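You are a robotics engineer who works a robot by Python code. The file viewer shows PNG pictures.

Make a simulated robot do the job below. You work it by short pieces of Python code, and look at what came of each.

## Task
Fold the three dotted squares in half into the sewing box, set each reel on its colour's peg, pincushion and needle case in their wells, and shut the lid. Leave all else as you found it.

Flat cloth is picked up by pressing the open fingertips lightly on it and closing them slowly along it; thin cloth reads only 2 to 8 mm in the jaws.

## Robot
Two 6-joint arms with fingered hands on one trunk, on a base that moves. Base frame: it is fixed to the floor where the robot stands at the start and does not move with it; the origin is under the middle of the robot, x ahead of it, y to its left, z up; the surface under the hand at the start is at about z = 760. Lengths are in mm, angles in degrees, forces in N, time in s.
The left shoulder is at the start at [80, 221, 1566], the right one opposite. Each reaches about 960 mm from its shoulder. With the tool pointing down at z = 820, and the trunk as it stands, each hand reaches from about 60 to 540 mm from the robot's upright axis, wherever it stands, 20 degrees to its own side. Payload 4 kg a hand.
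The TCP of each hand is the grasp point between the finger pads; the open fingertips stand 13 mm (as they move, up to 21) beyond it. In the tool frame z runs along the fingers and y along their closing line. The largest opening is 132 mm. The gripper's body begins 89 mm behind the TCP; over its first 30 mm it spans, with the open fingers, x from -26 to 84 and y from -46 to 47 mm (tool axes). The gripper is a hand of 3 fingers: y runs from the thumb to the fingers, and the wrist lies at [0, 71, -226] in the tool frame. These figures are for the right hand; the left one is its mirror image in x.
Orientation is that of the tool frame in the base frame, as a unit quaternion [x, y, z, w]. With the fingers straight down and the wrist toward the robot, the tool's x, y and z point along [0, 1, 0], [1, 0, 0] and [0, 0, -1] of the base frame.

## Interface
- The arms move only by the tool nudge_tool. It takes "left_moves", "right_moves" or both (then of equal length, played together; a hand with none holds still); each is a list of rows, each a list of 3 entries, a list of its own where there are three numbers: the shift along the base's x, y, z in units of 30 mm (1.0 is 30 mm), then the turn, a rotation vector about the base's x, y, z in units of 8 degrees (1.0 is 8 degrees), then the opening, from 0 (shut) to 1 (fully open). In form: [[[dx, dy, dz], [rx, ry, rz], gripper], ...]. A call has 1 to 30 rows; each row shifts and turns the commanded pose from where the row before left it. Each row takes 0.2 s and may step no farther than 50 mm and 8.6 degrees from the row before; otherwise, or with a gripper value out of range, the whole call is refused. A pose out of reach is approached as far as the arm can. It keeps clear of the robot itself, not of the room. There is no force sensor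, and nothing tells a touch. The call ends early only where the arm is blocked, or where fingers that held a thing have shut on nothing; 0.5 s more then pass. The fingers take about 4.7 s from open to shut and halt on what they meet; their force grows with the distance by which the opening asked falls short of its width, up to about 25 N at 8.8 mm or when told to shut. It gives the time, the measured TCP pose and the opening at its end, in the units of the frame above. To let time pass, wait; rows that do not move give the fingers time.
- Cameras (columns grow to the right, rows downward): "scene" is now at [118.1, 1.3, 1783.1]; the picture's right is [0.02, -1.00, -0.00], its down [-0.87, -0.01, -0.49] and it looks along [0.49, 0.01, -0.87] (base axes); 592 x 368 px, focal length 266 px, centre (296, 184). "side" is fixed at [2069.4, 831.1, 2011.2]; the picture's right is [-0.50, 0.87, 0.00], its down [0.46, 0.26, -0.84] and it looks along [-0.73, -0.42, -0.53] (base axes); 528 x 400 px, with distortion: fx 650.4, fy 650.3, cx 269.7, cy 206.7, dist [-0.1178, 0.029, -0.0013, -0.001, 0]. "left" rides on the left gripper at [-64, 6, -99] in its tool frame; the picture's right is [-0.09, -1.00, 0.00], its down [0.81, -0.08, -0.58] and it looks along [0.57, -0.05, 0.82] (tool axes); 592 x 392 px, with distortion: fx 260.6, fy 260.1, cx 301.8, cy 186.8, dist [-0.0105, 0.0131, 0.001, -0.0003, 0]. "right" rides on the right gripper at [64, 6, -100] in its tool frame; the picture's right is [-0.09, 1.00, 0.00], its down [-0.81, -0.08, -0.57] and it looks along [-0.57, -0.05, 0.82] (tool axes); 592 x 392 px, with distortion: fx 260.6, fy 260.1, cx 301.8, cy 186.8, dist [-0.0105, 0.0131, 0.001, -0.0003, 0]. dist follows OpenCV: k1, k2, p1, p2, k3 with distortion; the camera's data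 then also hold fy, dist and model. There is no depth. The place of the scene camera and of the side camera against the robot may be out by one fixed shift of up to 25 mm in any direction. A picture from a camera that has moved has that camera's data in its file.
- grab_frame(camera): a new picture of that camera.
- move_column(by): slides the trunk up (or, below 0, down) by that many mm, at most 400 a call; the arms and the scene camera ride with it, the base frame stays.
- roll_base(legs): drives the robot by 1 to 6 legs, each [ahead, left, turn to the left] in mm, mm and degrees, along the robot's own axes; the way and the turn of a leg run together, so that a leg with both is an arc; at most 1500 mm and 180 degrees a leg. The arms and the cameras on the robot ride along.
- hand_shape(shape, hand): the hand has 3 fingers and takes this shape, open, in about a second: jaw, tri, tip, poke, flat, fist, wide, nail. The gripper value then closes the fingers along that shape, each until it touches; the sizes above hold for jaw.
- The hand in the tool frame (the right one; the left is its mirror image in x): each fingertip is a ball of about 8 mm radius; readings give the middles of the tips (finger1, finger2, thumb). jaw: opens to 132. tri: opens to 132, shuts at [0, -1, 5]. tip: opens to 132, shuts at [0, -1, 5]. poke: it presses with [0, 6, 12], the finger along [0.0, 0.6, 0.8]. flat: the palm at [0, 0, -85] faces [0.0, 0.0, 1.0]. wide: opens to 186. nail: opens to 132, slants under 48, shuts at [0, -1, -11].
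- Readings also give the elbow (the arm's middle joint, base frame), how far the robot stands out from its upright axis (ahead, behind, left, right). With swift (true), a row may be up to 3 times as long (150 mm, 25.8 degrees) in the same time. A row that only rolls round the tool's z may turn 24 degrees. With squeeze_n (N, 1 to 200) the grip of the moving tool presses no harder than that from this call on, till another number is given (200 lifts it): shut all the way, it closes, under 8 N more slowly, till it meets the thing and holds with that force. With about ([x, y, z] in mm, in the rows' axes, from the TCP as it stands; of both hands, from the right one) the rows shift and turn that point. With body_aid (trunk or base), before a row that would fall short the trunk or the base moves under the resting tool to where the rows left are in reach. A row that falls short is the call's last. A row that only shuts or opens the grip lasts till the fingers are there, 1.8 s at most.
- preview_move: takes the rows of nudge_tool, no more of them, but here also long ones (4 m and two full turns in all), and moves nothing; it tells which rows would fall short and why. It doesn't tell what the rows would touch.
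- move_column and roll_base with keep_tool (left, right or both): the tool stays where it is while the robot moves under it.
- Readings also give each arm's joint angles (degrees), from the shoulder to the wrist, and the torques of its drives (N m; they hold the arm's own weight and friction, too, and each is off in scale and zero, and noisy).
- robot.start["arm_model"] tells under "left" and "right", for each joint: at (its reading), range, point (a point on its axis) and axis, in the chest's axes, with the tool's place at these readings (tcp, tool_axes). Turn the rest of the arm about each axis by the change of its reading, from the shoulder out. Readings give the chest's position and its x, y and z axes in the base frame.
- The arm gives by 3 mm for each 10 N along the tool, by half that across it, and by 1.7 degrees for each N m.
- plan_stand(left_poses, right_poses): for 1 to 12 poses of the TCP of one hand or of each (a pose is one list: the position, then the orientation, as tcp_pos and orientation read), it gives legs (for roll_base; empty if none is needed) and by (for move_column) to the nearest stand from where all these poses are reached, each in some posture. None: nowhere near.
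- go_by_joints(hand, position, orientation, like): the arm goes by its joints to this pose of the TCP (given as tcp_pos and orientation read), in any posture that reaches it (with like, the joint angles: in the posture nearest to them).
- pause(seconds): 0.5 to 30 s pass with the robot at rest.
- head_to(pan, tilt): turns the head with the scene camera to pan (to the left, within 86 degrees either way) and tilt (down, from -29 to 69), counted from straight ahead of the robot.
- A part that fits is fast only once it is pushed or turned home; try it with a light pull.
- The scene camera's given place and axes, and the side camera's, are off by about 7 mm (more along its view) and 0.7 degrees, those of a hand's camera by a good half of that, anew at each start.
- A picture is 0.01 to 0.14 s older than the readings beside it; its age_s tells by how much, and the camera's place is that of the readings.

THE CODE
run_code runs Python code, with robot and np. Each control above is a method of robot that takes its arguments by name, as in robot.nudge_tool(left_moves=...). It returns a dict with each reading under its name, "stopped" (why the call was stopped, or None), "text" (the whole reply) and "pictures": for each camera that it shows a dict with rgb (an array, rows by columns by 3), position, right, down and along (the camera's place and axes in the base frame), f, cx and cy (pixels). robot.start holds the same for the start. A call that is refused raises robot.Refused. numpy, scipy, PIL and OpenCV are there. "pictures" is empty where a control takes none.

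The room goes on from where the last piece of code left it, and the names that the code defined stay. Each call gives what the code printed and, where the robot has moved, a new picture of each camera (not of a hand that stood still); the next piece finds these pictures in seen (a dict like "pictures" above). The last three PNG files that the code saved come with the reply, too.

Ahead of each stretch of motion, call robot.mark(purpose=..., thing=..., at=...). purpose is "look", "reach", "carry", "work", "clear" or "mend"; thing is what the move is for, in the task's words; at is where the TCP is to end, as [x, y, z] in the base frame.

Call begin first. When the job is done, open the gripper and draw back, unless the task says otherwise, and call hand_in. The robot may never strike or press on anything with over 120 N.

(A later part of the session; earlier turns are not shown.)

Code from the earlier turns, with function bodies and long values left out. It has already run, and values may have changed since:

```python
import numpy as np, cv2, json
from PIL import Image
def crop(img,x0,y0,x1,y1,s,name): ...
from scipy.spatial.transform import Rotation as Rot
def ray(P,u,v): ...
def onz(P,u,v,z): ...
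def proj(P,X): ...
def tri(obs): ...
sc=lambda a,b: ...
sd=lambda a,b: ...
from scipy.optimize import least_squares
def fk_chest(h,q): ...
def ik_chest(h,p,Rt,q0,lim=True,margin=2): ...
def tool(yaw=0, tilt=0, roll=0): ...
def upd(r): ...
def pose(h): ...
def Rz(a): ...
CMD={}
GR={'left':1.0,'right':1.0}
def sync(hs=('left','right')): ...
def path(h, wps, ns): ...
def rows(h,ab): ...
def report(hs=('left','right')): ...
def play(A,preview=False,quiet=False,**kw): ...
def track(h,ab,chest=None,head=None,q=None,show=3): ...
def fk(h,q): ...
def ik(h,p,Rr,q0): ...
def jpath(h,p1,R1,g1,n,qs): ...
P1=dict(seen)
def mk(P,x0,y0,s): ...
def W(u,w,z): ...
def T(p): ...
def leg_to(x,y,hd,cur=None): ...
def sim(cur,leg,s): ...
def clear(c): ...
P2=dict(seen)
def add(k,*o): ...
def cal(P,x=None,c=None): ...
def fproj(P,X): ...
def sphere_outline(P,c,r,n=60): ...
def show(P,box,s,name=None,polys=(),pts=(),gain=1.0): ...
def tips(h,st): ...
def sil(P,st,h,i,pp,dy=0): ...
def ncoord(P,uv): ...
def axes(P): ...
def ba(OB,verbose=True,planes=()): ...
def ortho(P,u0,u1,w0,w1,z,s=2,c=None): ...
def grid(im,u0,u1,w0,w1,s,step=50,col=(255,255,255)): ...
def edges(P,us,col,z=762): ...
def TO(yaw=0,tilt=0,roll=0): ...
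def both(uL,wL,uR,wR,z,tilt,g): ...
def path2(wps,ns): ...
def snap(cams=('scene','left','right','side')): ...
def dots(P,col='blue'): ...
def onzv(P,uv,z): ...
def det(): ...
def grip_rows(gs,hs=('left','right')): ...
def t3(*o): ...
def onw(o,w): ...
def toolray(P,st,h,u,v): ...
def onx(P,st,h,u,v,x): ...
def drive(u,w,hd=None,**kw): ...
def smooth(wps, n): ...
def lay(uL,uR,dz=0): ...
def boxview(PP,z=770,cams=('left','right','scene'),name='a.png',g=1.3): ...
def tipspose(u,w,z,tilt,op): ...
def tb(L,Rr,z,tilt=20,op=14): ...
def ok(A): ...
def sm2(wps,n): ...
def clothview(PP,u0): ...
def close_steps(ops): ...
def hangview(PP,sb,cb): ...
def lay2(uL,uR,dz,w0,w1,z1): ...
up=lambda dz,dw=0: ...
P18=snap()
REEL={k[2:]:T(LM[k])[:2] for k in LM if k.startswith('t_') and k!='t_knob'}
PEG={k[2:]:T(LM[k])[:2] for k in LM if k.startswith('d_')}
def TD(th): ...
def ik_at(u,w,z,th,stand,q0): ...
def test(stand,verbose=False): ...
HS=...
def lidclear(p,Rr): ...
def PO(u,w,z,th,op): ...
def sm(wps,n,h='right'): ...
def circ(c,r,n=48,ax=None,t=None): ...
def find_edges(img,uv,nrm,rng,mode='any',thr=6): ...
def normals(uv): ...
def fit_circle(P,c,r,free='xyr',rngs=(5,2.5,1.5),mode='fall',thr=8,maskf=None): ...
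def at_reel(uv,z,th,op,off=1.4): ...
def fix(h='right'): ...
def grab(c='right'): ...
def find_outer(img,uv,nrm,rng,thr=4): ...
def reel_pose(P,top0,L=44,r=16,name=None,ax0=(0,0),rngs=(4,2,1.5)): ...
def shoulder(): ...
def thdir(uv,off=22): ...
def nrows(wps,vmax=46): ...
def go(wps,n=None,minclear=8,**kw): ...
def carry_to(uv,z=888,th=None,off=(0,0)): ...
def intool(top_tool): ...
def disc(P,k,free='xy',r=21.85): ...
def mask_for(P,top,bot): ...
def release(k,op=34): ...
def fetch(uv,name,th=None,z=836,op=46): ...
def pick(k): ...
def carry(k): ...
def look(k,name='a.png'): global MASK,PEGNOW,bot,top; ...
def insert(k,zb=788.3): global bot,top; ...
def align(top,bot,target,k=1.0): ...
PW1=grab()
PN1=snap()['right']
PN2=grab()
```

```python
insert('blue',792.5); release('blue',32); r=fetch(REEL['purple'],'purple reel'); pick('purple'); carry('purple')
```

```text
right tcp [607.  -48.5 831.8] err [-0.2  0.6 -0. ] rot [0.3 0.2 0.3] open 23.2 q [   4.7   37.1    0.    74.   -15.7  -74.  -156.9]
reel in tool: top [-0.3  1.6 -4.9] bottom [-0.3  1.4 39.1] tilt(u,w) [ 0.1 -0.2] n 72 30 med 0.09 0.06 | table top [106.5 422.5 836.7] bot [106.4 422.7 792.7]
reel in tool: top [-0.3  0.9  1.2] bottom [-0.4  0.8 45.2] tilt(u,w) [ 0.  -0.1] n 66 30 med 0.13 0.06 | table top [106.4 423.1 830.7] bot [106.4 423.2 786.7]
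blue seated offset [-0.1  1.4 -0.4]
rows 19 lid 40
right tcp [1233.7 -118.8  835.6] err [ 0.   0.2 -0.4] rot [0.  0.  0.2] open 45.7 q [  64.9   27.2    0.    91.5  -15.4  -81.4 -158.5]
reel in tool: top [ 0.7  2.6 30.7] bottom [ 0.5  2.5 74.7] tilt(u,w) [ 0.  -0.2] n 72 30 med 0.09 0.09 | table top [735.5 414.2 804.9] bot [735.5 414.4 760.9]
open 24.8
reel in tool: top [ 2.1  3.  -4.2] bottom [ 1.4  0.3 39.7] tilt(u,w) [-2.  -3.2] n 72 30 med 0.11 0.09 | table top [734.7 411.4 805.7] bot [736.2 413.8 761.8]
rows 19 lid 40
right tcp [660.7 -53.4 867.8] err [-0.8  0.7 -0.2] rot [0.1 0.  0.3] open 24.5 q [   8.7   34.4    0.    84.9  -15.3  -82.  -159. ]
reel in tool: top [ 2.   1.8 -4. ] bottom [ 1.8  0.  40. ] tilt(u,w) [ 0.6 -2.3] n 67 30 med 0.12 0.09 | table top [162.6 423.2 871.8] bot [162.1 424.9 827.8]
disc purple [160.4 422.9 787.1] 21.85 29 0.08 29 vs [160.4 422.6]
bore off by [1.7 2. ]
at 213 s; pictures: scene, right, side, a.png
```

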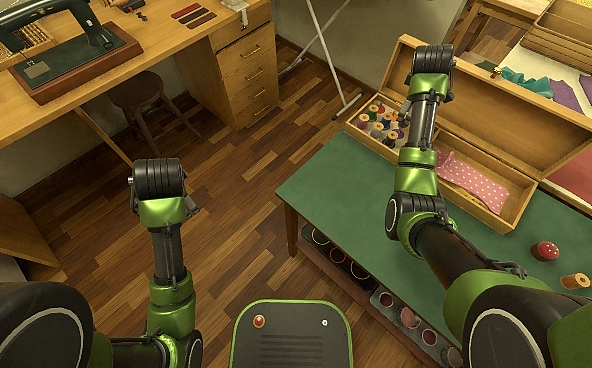

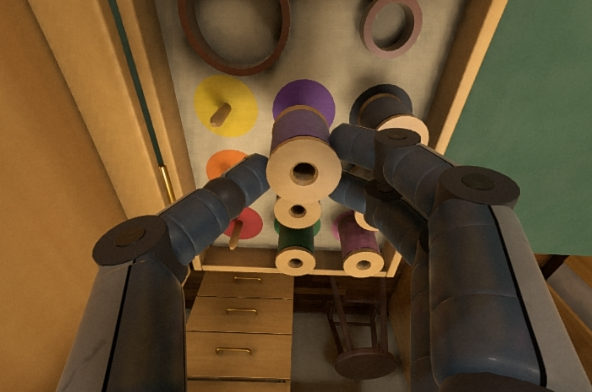

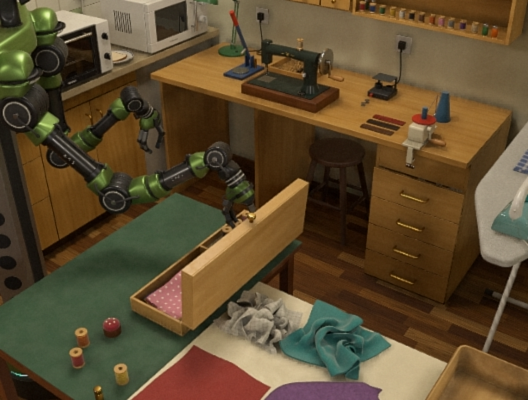

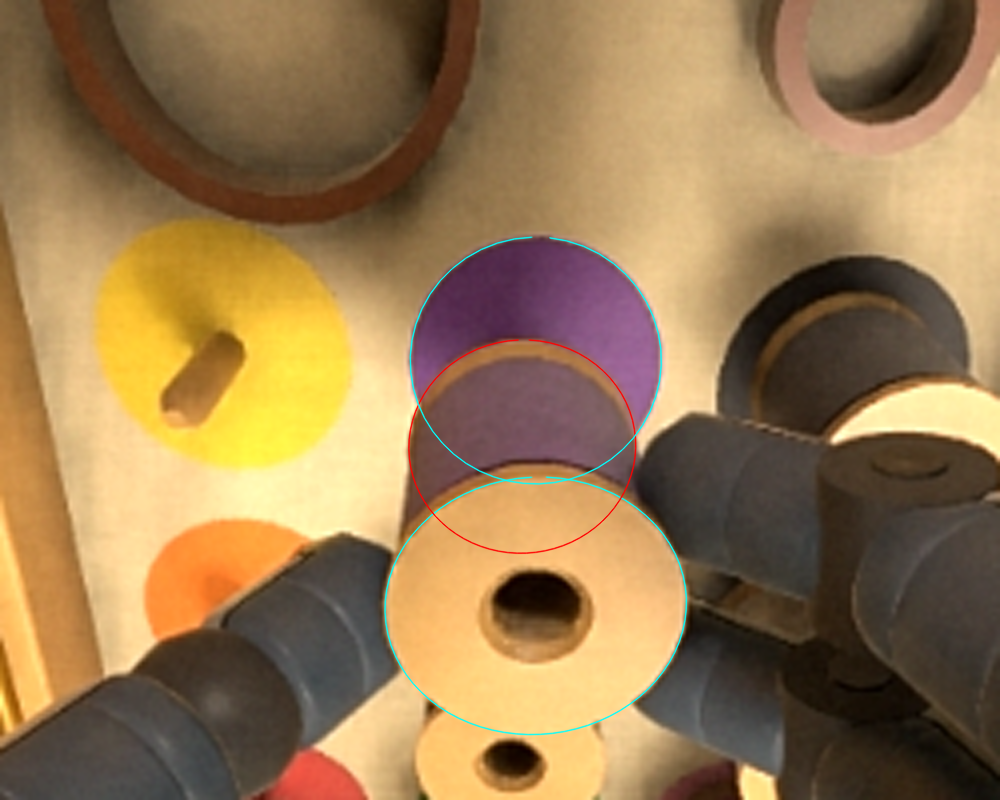

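```python
PW3=grab()
def lidclear(p,Rr):
    C_=T(p+HS[:,:3]@Rr.T); a=np.radians(4.5); d=C_-[0,520,810]
    X=np.c_[C_[:,0],d[:,1]*np.cos(a)-d[:,2]*np.sin(a),d[:,1]*np.sin(a)+d[:,2]*np.cos(a)]; best=1e9
    for lo,hi in [((6,27,0),(562,37,192)),((6,0,0),(17,37,192)),((551,0,0),(562,37,192)),((6,0,0),(562,37,10)),((6,0,182),(562,37,192)),((272,5,192),(292,30,215))]:
        q=np.maximum(np.array(lo)-X,X-np.array(hi)); best=min(best,(np.linalg.norm(np.maximum(q,0),axis=1)+np.minimum(q.max(1),0)-HS[:,3]).min())
    return best
for k in ('red','orange','yellow'): print(k,[round(lidclear(*at_reel(PEG[k],z,thdir(PEG[k]),30)[:2])) for z in (832,850,868,884,899)])
insert('purple',792.5); PW4=release('purple',32); r=fetch(REEL['red'],'red reel'); pick('red')
```

```text
red [7, 9, 9, 10, 10]
orange [6, 13, 11, 11, 12]
yellow [5, 11, 10, 10, 11]
right tcp [658.7 -52.8 832.8] err [-0.2  1.   0.2] rot [ 0.2 -0.1  0.3] open 24.5 q [   8.7   34.2    0.    79.6  -15.   -78.8 -157.9]
reel in tool: top [ 2.   1.9 -4.3] bottom [ 1.9  0.1 39.6] tilt(u,w) [-0.2 -0.2] n 69 30 med 0.09 0.06 | table top [160.5 423.7 837.2] bot [160.7 423.8 793.2]
reel in tool: top [1.7 1.7 2.2] bottom [ 1.5 -0.1 46.2] tilt(u,w) [-0.  -0.2] n 64 30 med 0.11 0.07 | table top [160.4 423.4 830.8] bot [160.4 423.5 786.8]
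purple seated offset [-0.   0.9 -0.3]
rows 19 lid 61
right tcp [1285.7 -168.4  836.7] err [-1.1  1.   0.7] rot [ 0.3 -0.   0.3] open 45.5 q [  71.8   25.6    0.    94.2  -15.4  -82.3 -158.8]
reel in tool: top [ 1.9  2.4 32. ] bottom [ 2.   2.4 76. ] tilt(u,w) [-0.1 -0.2] n 72 31 med 0.06 0.13 | table top [792.8 369.4 804.7] bot [792.9 369.6 760.7]
open 24.7
reel in tool: top [ 0.1  2.  -5.4] bottom [ 0.5  0.9 38.6] tilt(u,w) [-1.4 -0.7] n 72 30 med 0.08 0.09 | table top [792.5 368.9 805.7] bot [793.6 369.4 761.7]
at 224 s; pictures: scene, right, side
```

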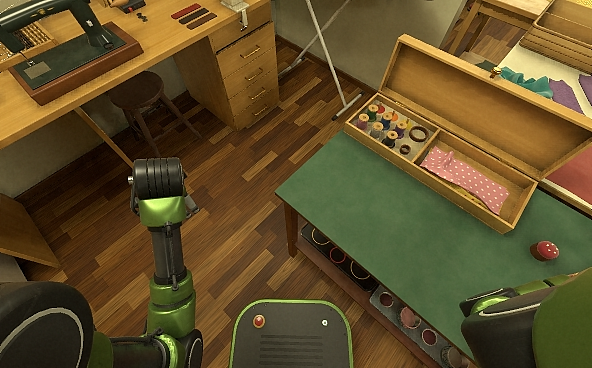

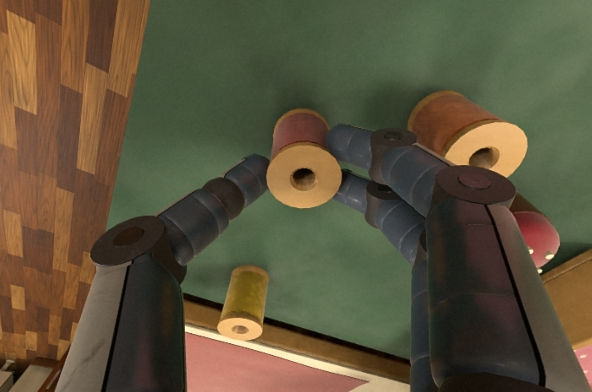

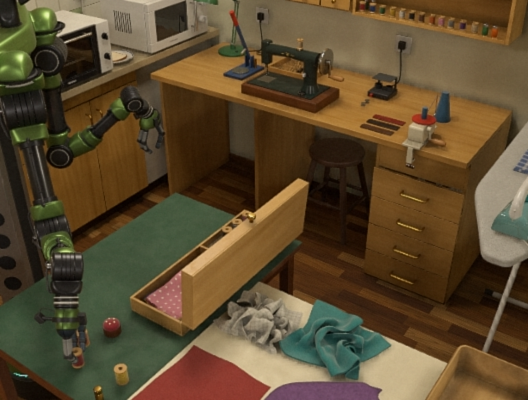

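```python
def carry(k):
    uv=PEG[k]; robot.mark(purpose='carry',thing=k+' reel',at=W(*uv,832).tolist())
    p=T(CMD['right'][0]); R0=CMD['right'][1]; th=thdir(uv)
    v1=(min(p[0]-60,620),min(p[1]-10,432)) if p[1]>440 else (p[0]-70,p[1]+6)
    v2=(380,min(415,(v1[1]+uv[1])/2))
    wps=[(W(p[0],p[1],p[2]+25),R0,0),(W(p[0]-3,p[1]-1,866),R0,0),PO(*v1,890,thdir(v1,25),0),PO(*v2,898,thdir(v2,25),0),PO(uv[0]+50,uv[1]-25,896,th-4,0),at_reel(uv+[1,-1.5],882,th,0),at_reel(uv+[.7,-.5],868,th,0)]
    r=go(wps,n=nrows(wps)+2,minclear=4); return look(k)
carry('red')
```

```text
rows 26 lid 10
right tcp [557.4   8.9 868.7] err [-0.6  0.6  0.7] rot [ 0.2 -0.1  0.2] open 23.9 q [   3.7   52.7    0.    51.2  -16.5  -66.8 -154.8]
reel in tool: top [ 0.1  1.5 -5.1] bottom [ 0.6  0.9 38.9] tilt(u,w) [-0.5 -1.2] n 72 31 med 0.09 0.12 | table top [ 51.8 474.9 873.8] bot [ 52.2 475.8 829.8]
disc red [ 51.6 475.1 787.1] 21.85 29 0.06 29 vs [ 51.6 475. ]
bore off by [0.6 0.6]
at 230 s; pictures: scene, right, side, a.png
```

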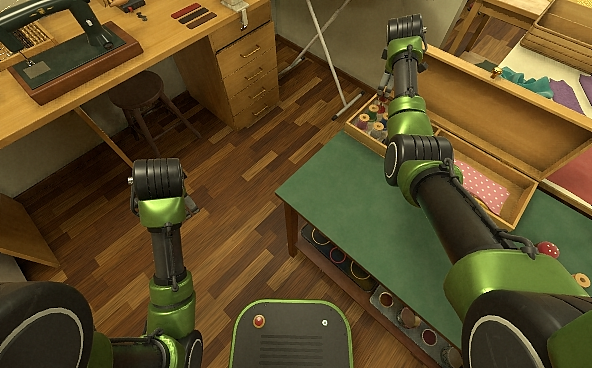

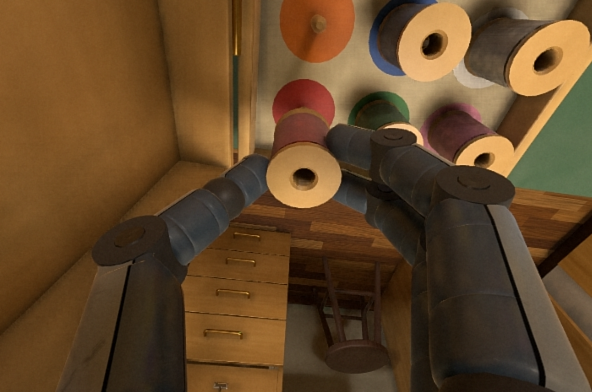

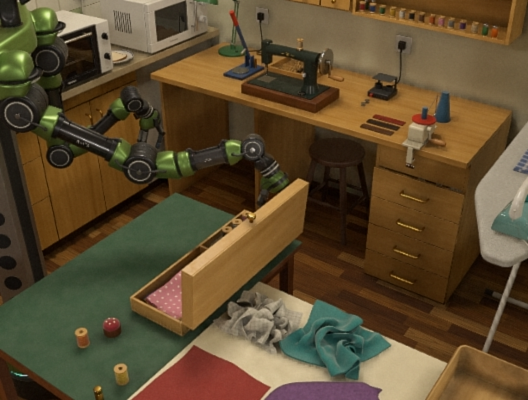

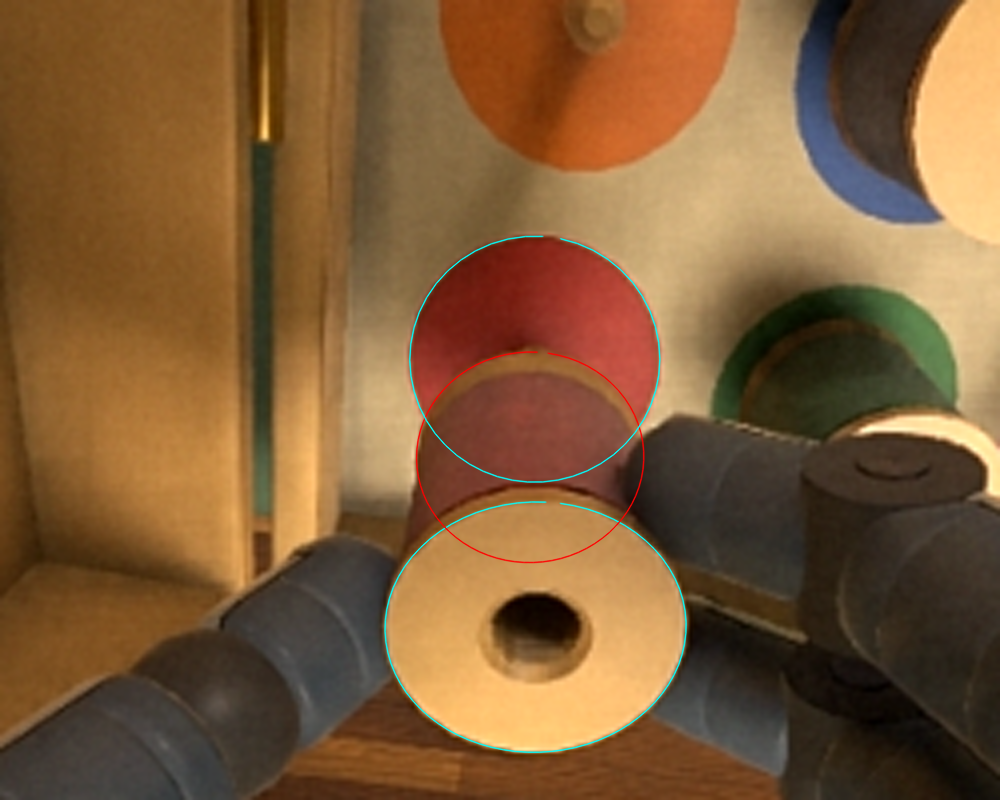

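```python
def fetch(uv,name,th=None,z=836,op=46,zg=801.5,off=1.4):
    robot.mark(purpose='reach',thing=name,at=W(uv[0],uv[1],zg).tolist())
    p=T(CMD['right'][0]); R0=CMD['right'][1]; th=thdir(uv) if th is None else th; g0=GR['right']
    v1=(p[0]+70,min(p[1]-14,440)); v2=(400,min(410,(p[1]+uv[1])/2)); v3=(min(uv[0]-60,630),min((uv[1]*3+v2[1])/4,435))
    wps=[(W(p[0],p[1],p[2]+20),R0,g0),(W(p[0]+8,p[1]-6,866),R0,g0),PO(*v1,876,thdir(v1,24),38),PO(*v2,876,thdir(v2,25),op),PO(*v3,868,thdir(v3,25),op),at_reel(uv,z+14,th,op,off),at_reel(uv,z,th,op,off)]
    return go(wps,minclear=4)
insert('red',793.5); release('red',32); r=fetch(REEL['orange'],'orange reel'); PP1=grab(); pick('orange'); carry('orange')
```

```text
right tcp [556.8   9.1 831.9] err [-0.7  0.2  0.2] rot [ 0.3 -0.1  0.4] open 23.9 q [   4.    52.9    0.    44.9  -16.1  -61.7 -153.3]
reel in tool: top [-0.1  1.7 -5.1] bottom [ 0.4  1.1 38.9] tilt(u,w) [-0.1 -0. ] n 71 31 med 0.1 0.06 | table top [ 51.1 474.9 837. ] bot [ 51.1 475.  793. ]
reel in tool: top [-0.6  1.1  1.3] bottom [-0.1  0.5 45.2] tilt(u,w) [ 0.  -0.1] n 71 31 med 0.13 0.08 | table top [ 50.3 475.6 830.8] bot [ 50.3 475.7 786.8]
red seated offset [-1.3  0.7 -0.3]
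rows 21 lid 10
right tcp [1223.7 -209.2  837. ] err [-0.   0.3  1. ] rot [0.2 0.1 0.3] open 43.9 q [  68.9   16.2    0.   108.8  -15.2  -87.6 -160. ]
reel in tool: top [ 0.4  2.1 32.5] bottom [ 0.5  2.  76.5] tilt(u,w) [-0.1 -0.2] n 72 30 med 0.07 0.11 | table top [734.5 324.  804.5] bot [734.6 324.2 760.5]
open 22.3
reel in tool: top [-0.6  1.9 -5. ] bottom [-0.4  1.3 39. ] tilt(u,w) [-0.6 -0.5] n 72 31 med 0.11 0.09 | table top [734.  323.7 805.5] bot [734.5 324.1 761.5]
rows 23 lid 11
right tcp [611.    3.8 868.6] err [-0.9  0.   0.6] rot [0.3 0.1 0.2] open 22.3 q [   7.2   46.3    0.    63.3  -16.   -72.4 -156.2]
reel in tool: top [-0.6  1.7 -5.2] bottom [-0.3  1.2 38.8] tilt(u,w) [-0.  -1.1] n 71 30 med 0.08 0.08 | table top [105.  474.8 873.8] bot [105.  475.6 829.8]
disc orange [105.4 476.  787.1] 21.85 31 0.09 31 vs [105.6 475.8]
bore off by [-0.4 -0.3]
at 246 s; pictures: scene, right, side, a.png
```

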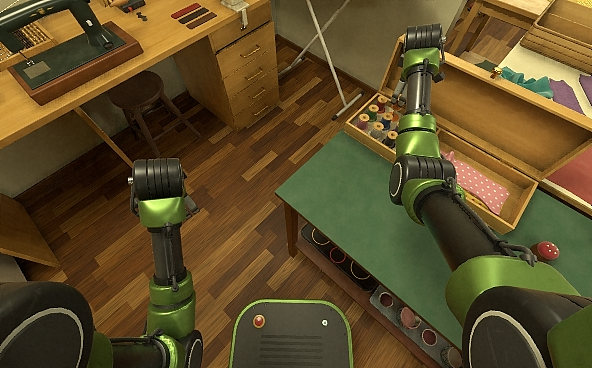

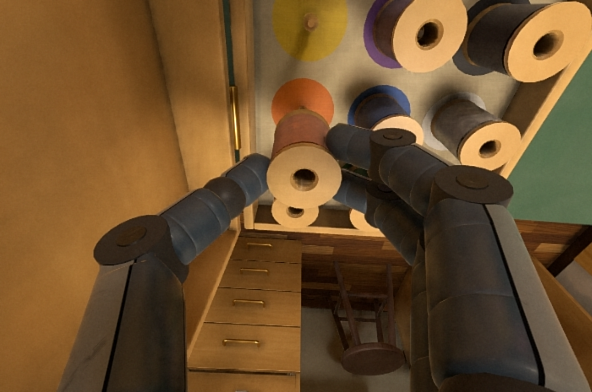

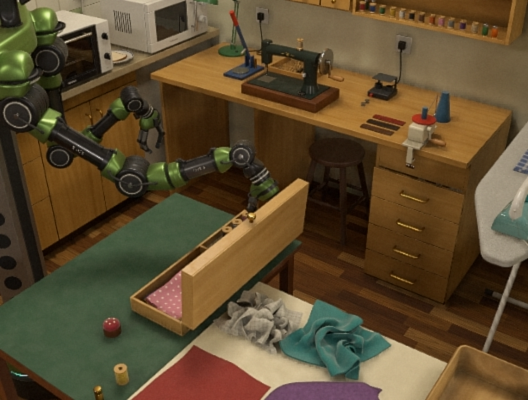

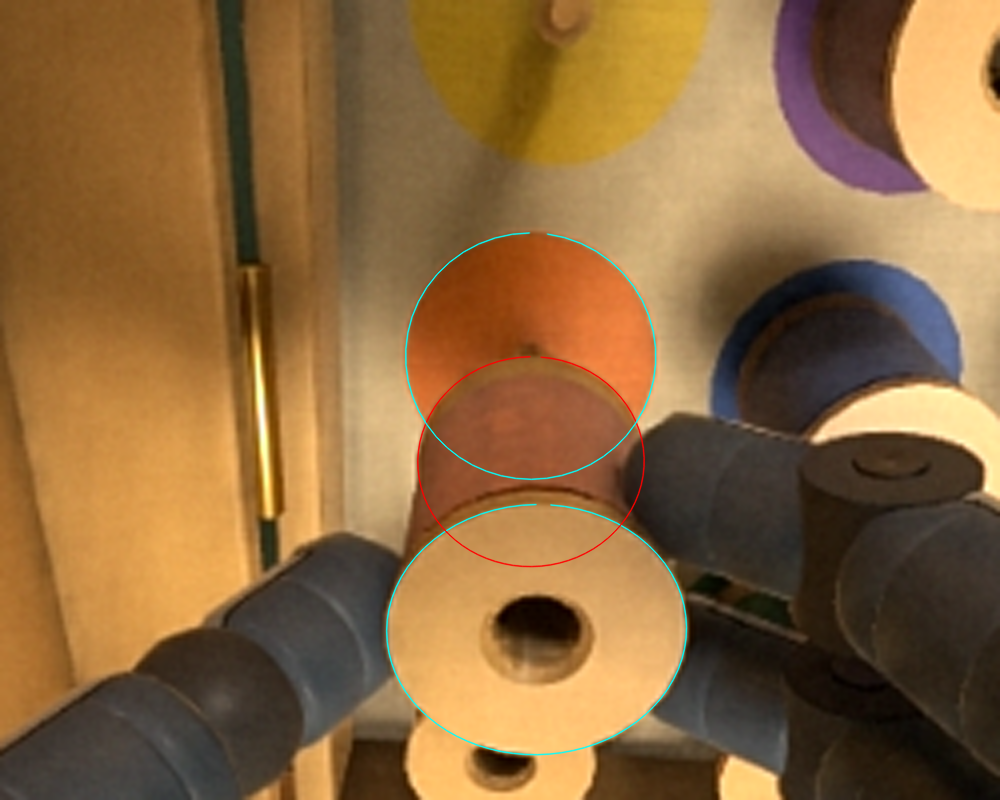

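```python
insert('orange',793.8); release('orange',32); r=fetch(REEL['yellow'],'yellow reel'); pick('yellow'); carry('yellow')
```

```text
right tcp [611.3   5.4 832.5] err [-0.6  0.6  0.5] rot [0.5 0.1 0.1] open 22.3 q [   7.5   45.8    0.    58.3  -15.9  -67.8 -154.9]
reel in tool: top [-0.5  1.7 -5.2] bottom [-0.3  1.1 38.8] tilt(u,w) [-0.  -0.3] n 71 30 med 0.08 0.07 | table top [105.1 476.5 837.7] bot [105.2 476.7 793.7]
reel in tool: top [-1.4  1.   2.1] bottom [-1.3  0.5 46.1] tilt(u,w) [ 0.2 -0.1] n 69 31 med 0.09 0.12 | table top [104.1 476.8 830.7] bot [104.  476.9 786.7]
orange seated offset [-1.7  1.1 -0.4]
rows 21 lid 11
right tcp [1270.8  -32.9  836.9] err [-1.5  0.6  0.9] rot [0.4 0.1 0.5] open 43.9 q [  64.3   41.8    0.    66.4  -15.7  -70.9 -156. ]
reel in tool: top [ 1.5  1.  32.2] bottom [ 1.7  1.1 76.2] tilt(u,w) [-0.  -0.1] n 72 30 med 0.1 0.08 | table top [765.6 504.1 804.7] bot [765.6 504.2 760.7]
open 24.1
reel in tool: top [-0.5  0.9 -4.9] bottom [-0.2  0.7 39.1] tilt(u,w) [-0.4 -0.2] n 72 30 med 0.11 0.07 | table top [766.4 504.2 806.1] bot [766.7 504.4 762.1]
rows 22 lid 10
right tcp [664.7  -0.6 868.8] err [-1.1  0.2  0.8] rot [ 0.2 -0.1  0.2] open 23.8 q [  11.    41.7    0.    72.   -15.7  -76.4 -157.5]
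reel in tool: top [-0.5  0.6 -4.8] bottom [-0.1  0.8 39.2] tilt(u,w) [-0.6 -0. ] n 62 31 med 0.09 0.08 | table top [158.7 476.9 873.6] bot [159.1 476.9 829.6]
disc yellow [159.6 476.7 787.1] 21.85 30 0.11 30 vs [159.6 476.6]
bore off by [-0.5  0.2]
at 262 s; pictures: scene, right, side, a.png
```

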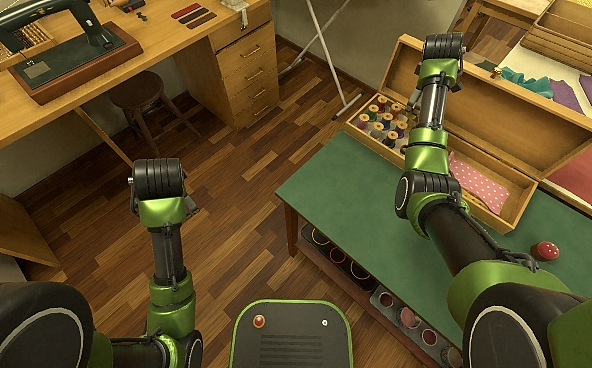

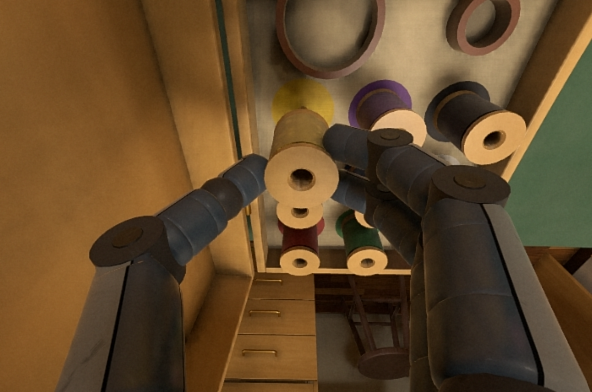

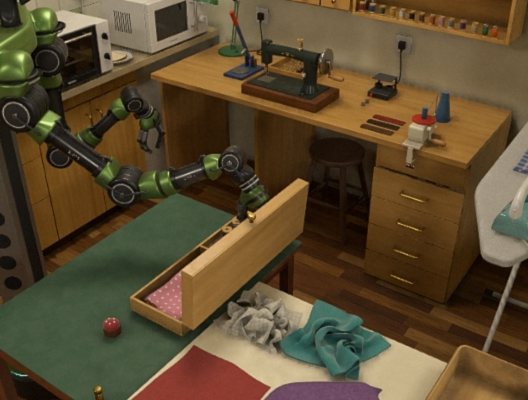

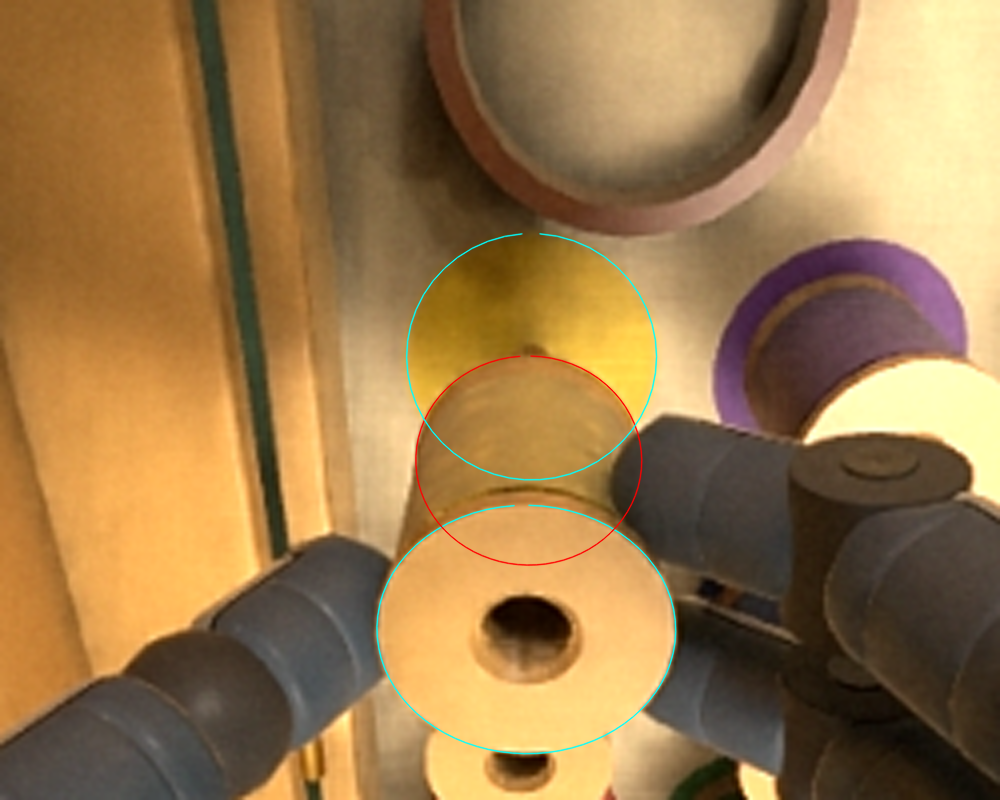

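```python
PW5=grab()
insert('yellow',793.8); PW6=release('yellow',32)
ims=[grid(np.clip(ortho(Pk,170,260,340,510,802,4)*1.4,0,255).astype(np.uint8),170,260,340,510,4,10) for Pk in (PW1,PW3,PW5,PW6,P18['right'])]
Image.fromarray(np.hstack(ims)).save('a.png')
def around(P,X,hw,s,g=1.4):
    u,v=fproj(cal(P),X)[0]; x0=int(np.clip(u-hw,0,592-2*hw)); y0=int(np.clip(v-hw,0,P['rgb'].shape[0]-2*hw)); print((x0,y0),end=' ')
    return show(P,(x0,y0,x0+2*hw,y0+2*hw),s,gain=g)
Image.fromarray(np.hstack([around(Pk,W(849,512,785),45,6) for Pk in (PN1,PN2,P1['right'])])).save('b.png')
Image.fromarray(np.hstack([around(Pk,W(637,345,780),45,6) for Pk in (P2['right'],P18['left'],PP1)])).save('c.png')
```

```text
right tcp [665.5  -0.7 833.6] err [-0.5  0.2  1.4] rot [ 0.3 -0.2  0.2] open 23.8 q [  11.3   39.8    0.    69.4  -15.4  -71.7 -156.2]
reel in tool: top [-0.5  0.5 -4.8] bottom [-0.1  0.7 39.2] tilt(u,w) [-0. -0.] n 71 31 med 0.09 0.1 | table top [159.5 477.  838.4] bot [159.5 477.  794.4]
reel in tool: top [-0.7  0.3  2.9] bottom [-0.4  0.5 46.9] tilt(u,w) [ 0.1 -0.1] n 66 28 med 0.14 0.09 | table top [159.3 477.  830.7] bot [159.3 477.1 786.7]
yellow seated offset [-0.4  0.5 -0.4]
(211, 129) (203, 165) (144, 287) (32, 133) (318, 228) (348, 165)
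at 265 s; pictures: scene, right, side, a.png, b.png, c.png
```

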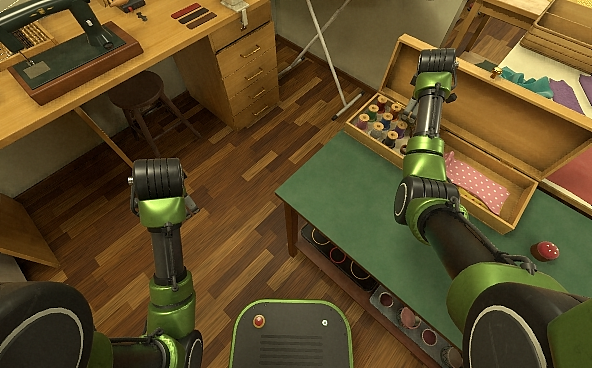

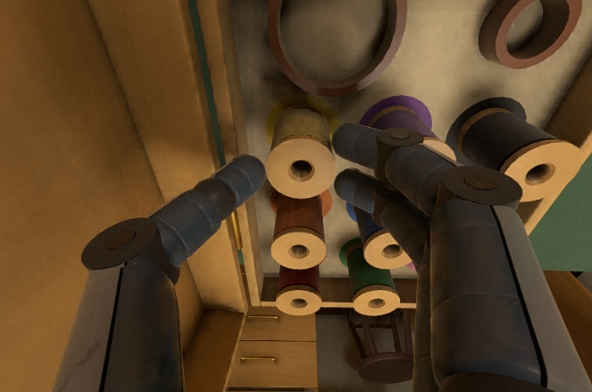

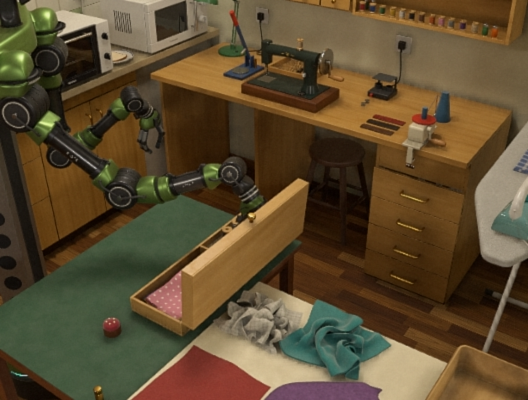

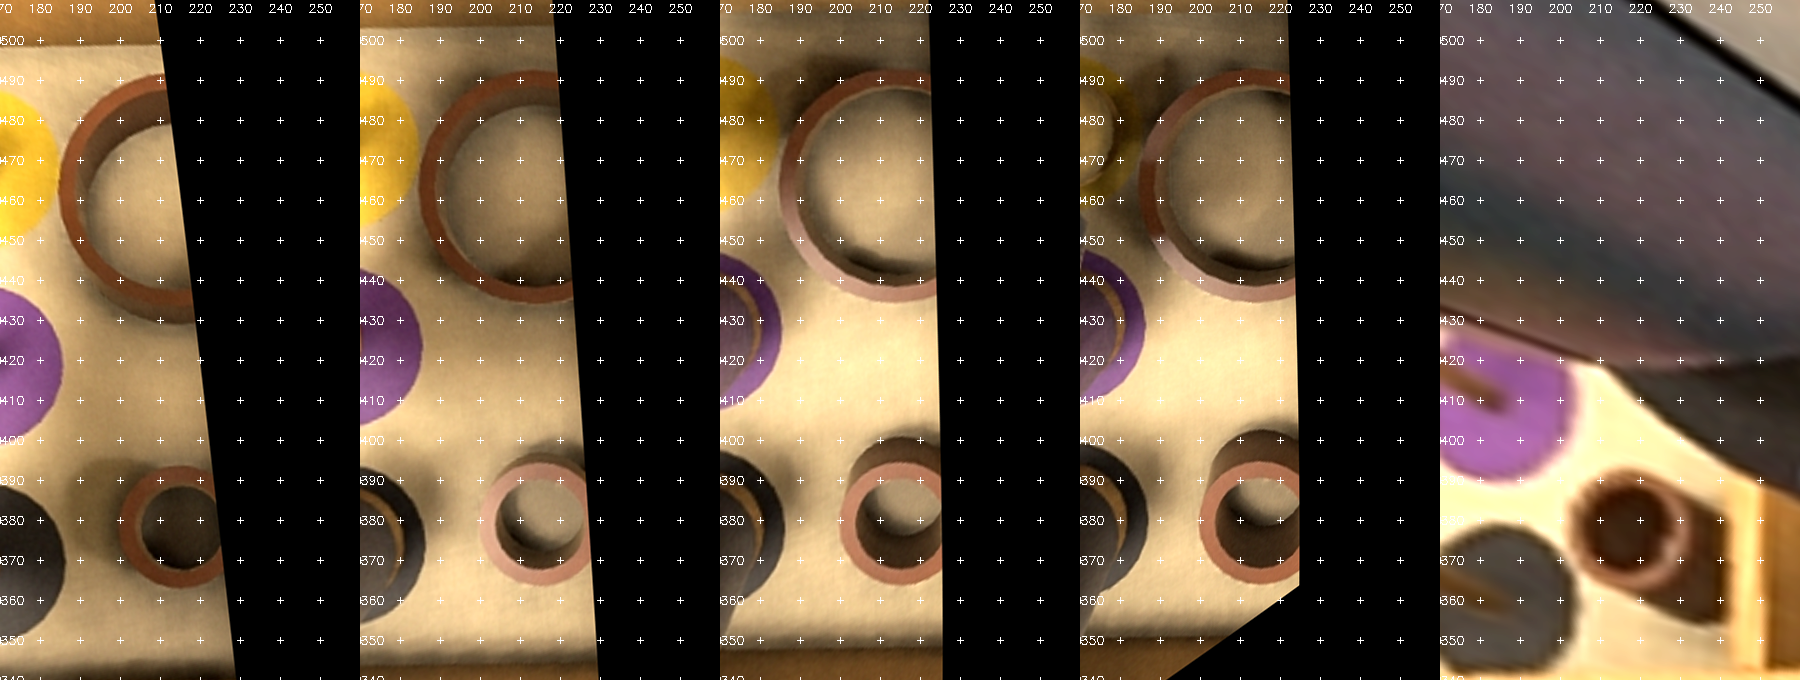

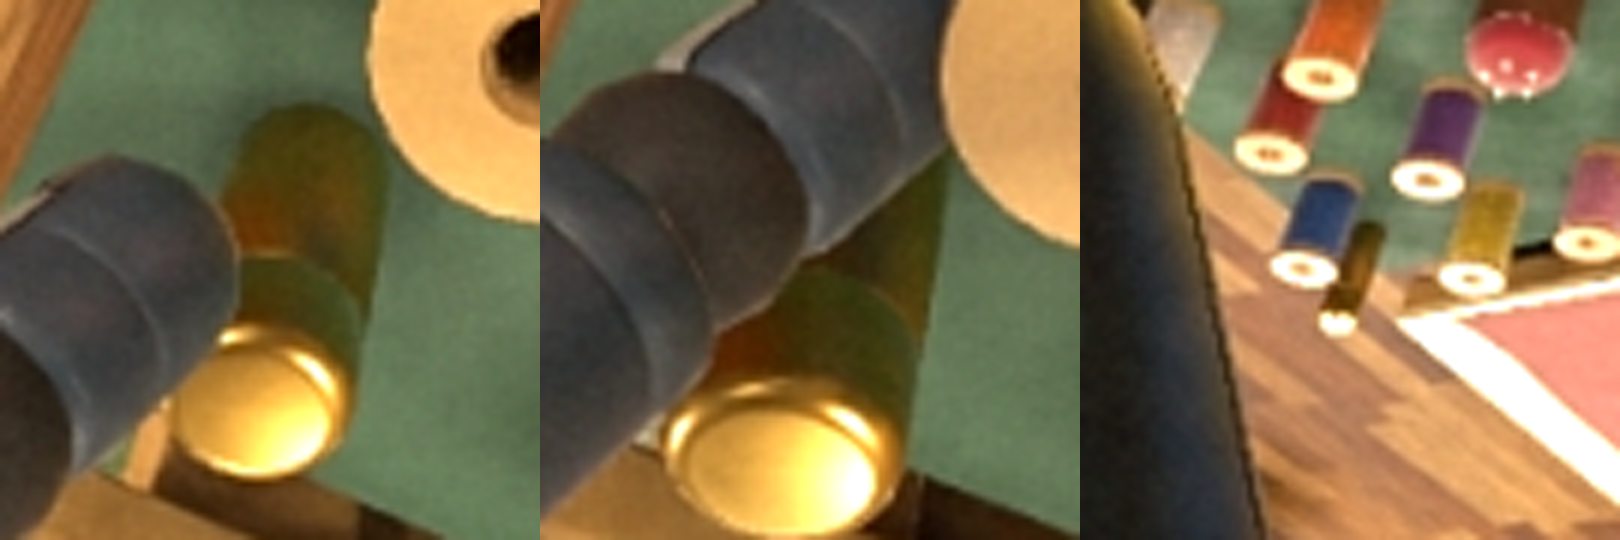

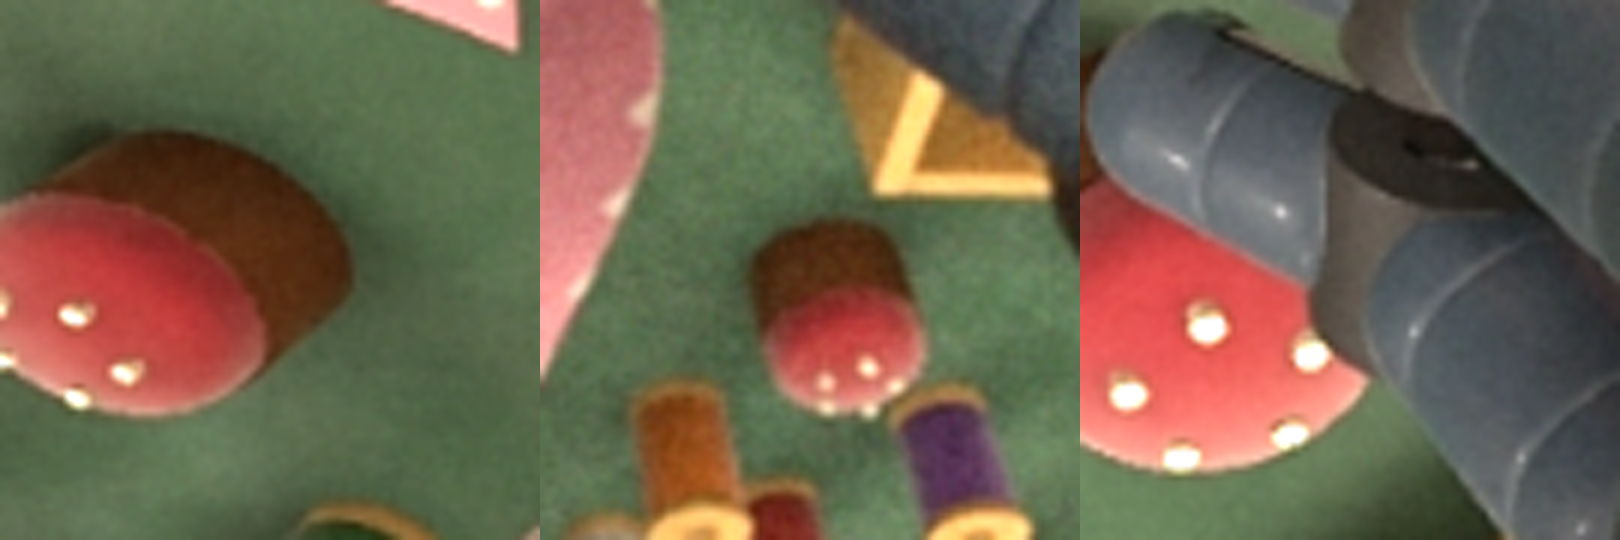

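```python
def arcfit(obs,x0,z,side):
    # obs: list of (P,[pixels]) on a horizontal circle; fit centre, radius (and z if z is None)
    def f(x):
        zz=x[3] if z is None else z
        return np.concatenate([np.linalg.norm(T(onzv(P,np.array(uv,float),zz))[:,:2]-x[:2],axis=1)-x[2] for P,uv in obs])
    rr=least_squares(f,x0); return rr.x.round(2),np.abs(rr.fun).max().round(2)
def px(x0,y0,pp,dx=0,s=6): return [(x0+(a-dx+.5)/s-.5,y0+(b+.5)/s-.5) for a,b in pp]
print('pin base',arcfit([(P2['right'],px(32,133,[(120,137),(170,129),(230,140),(290,172),(335,220),(353,262)])),(P18['left'],px(318,228,[(755,255),(790,228),(835,218),(880,230),(905,262)],540))],[637,345,22],760.7,0))
print('pin shoulder',arcfit([(P2['right'],px(32,133,[(10,203),(70,193),(140,208),(200,242),(245,290),(265,335)])),(P18['left'],px(318,228,[(767,330),(795,298),(845,286),(895,298),(922,330)],540))],[637,345,22,785],None,0))
print('needle base',arcfit([(PN1,px(211,129,[(245,140),(270,112),(310,102),(350,113),(380,140),(390,175)]))],[849,512,8],760.7,0))
print('needle top',arcfit([(PN1,px(211,129,[(177,405),(205,362),(255,347),(305,367),(330,415),(305,455),(255,467),(200,448)])),(PN2,px(203,165,[(685,465),(720,422),(780,408),(845,430),(875,480),(845,520),(780,530),(715,510)],540))],[849,512,7,808],None,0))
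print('needle cap edge',arcfit([(PN1,px(211,129,[(243,256),(275,253),(320,266),(350,295),(362,325)])),(PN2,px(203,165,[(795,270),(840,276),(885,298),(912,332)],540))],[849,512,9,795],None,0))
for Pk in (PW3,PW5,PW6):
    print([ (T(x[:3])[:2],x[3].round(1),n,e) for x,n,e,_ in [fit_circle(Pk,W(214,463.6,801),29,'xyr',(2,1.5),'any',4),fit_circle(Pk,W(215.3,379,801),15,'xyr',(2,1.5),'any',4),fit_circle(Pk,W(215.3,379,801),11,'xyr',(2,1.5),'any',4)]])
```

```text
pin base (array([659. , 357.4,  24.2]), np.float64(1.29))
pin shoulder (array([659.2, 357.2,  23.1, 784.1]), np.float64(2.06))
needle base (array([848.2, 510.6,   9.4]), np.float64(0.05))
needle top (array([848.1, 510.2,   7.4, 811. ]), np.float64(0.42))
needle cap edge (array([848.1, 509.8,   9.1, 796.6]), np.float64(0.12))
[(array([213.7, 463.6]), np.float64(29.4), 27, 0.17), (array([215. , 378.7]), np.float64(15.5), 36, 0.08), (array([215. , 378.7]), np.float64(11.3), 43, 0.06)]
[(array([213.8, 463.6]), np.float64(29.5), 28, 0.09), (array([215. , 378.6]), np.float64(15.5), 34, 0.07), (array([215.1, 378.6]), np.float64(11.4), 38, 0.07)]
[(array([213.5, 463.6]), np.float64(29.4), 27, 0.09), (array([214.9, 378.6]), np.float64(15.5), 33, 0.06), (array([214.9, 378.6]), np.float64(11.4), 37, 0.07)]
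at 265 s; pictures: none, as the robot has not moved
```

```python
WELL={'pincushion':np.array([213.7,463.6]),'needle case':np.array([215.0,378.6])}
r=fetch(np.array([659,357.3]),'pincushion',z=826,op=62,zg=784)
P=snap()['right']; PC0=P
pl=[(fproj(cal(P),circ(W(659,357.3,z),23.2)),c) for z,c in ((760.7,(255,0,0)),(784,(0,255,255)))]
show(P,(235,60,375,210),7,'a.png',polys=pl,gain=1.4)
```

```text
rows 16 lid 12
right tcp [1151.4 -168.8  827. ] err [0.1 0.2 1. ] rot [0.2 0.2 0.4] open 61.4 q [  59.5   15.1    0.   108.6  -15.3  -86.2 -159.7]
at 269 s; pictures: scene, right, side, a.png
```

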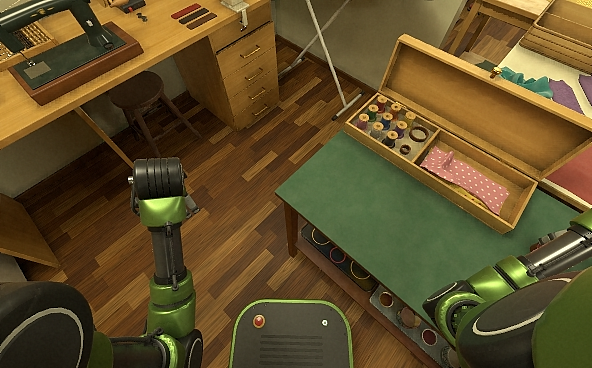

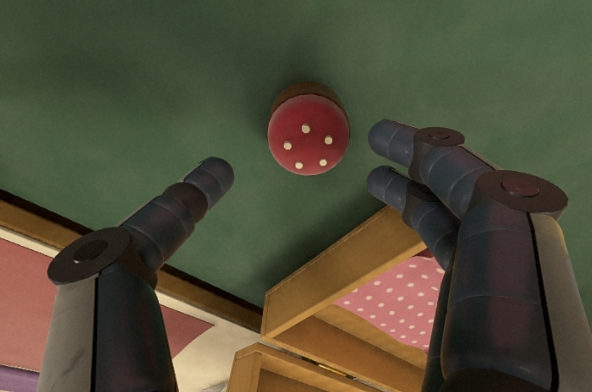

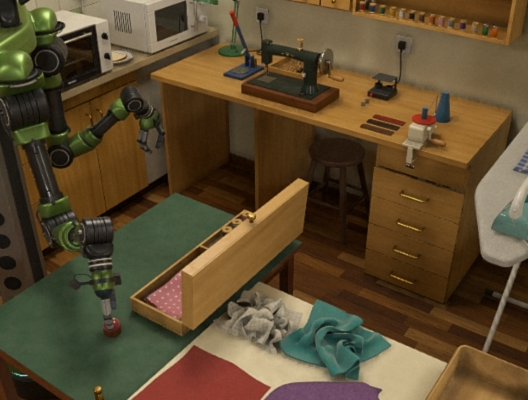

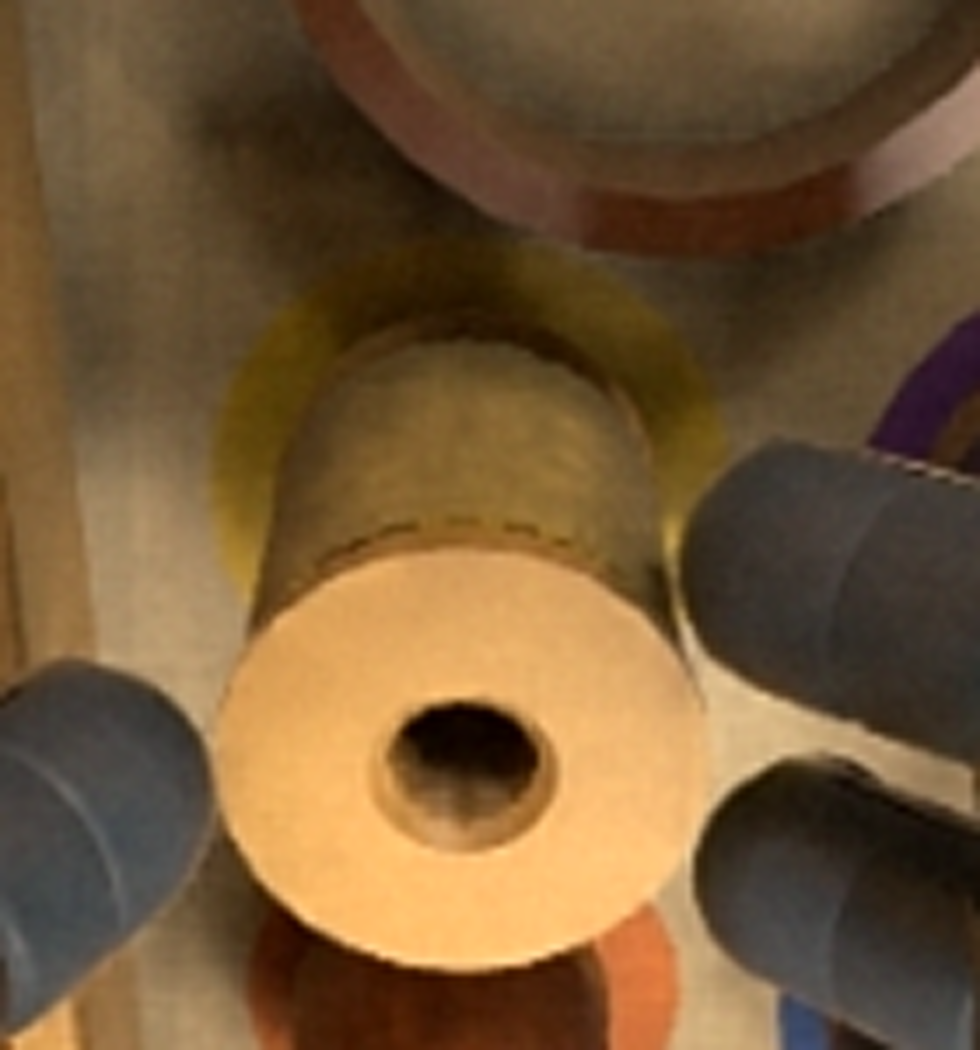

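```python
PC0=P=grab()
def arc_edges(P,c,r,ax=None,rng=3,sel=0.2,toward=None,outer=False):
    Q=cal(P); uv=fproj(Q,circ(c,r,72,ax)); n=normals(uv); dr=fproj(Q,c-[0,0,10])[0]-fproj(Q,c)[0]; dr/=np.linalg.norm(dr)
    img=P['rgb'].astype(np.float32)
    e,g=find_outer(img,uv,n,rng,3) if outer else find_edges(img,uv,n,rng,'any',3)
    g&=(n@dr>sel); return e[g]
c0=W(656.5,354.5,0); 
for it in range(2):
    eb=arc_edges(P,c0+[0,0,760.7],23,rng=5-2*it,outer=True,sel=.35); xb,_=arcfit([(P,eb)],[657,355,23],760.7,0); print('base',xb,_,len(eb)); c0=W(xb[0],xb[1],0)
es=arc_edges(P,c0+[0,0,784],xb[2],rng=3,sel=.35); print('shoulder',arcfit([(P,es),(P2['right'],px(32,133,[(70,193),(140,208),(200,242),(245,290)]))],[657,355,23,784],None,0))
pl=[(fproj(cal(P),circ(c0+[0,0,z],xb[2])),c) for z,c in ((760.7,(255,0,0)),(784,(0,255,255)))]
show(P,(245,65,375,195),8,'a.png',polys=pl,gain=1.6,pts=[(e,(255,255,0)) for e in np.r_[eb,es]])
```

```text
base [658.  353.5  21.9] 2.4 27
base [657.9 354.8  23.2] 1.87 27
shoulder (array([657.6, 354.4,  22.8, 786.9]), np.float64(1.02))
at 269 s; pictures: a.png
```

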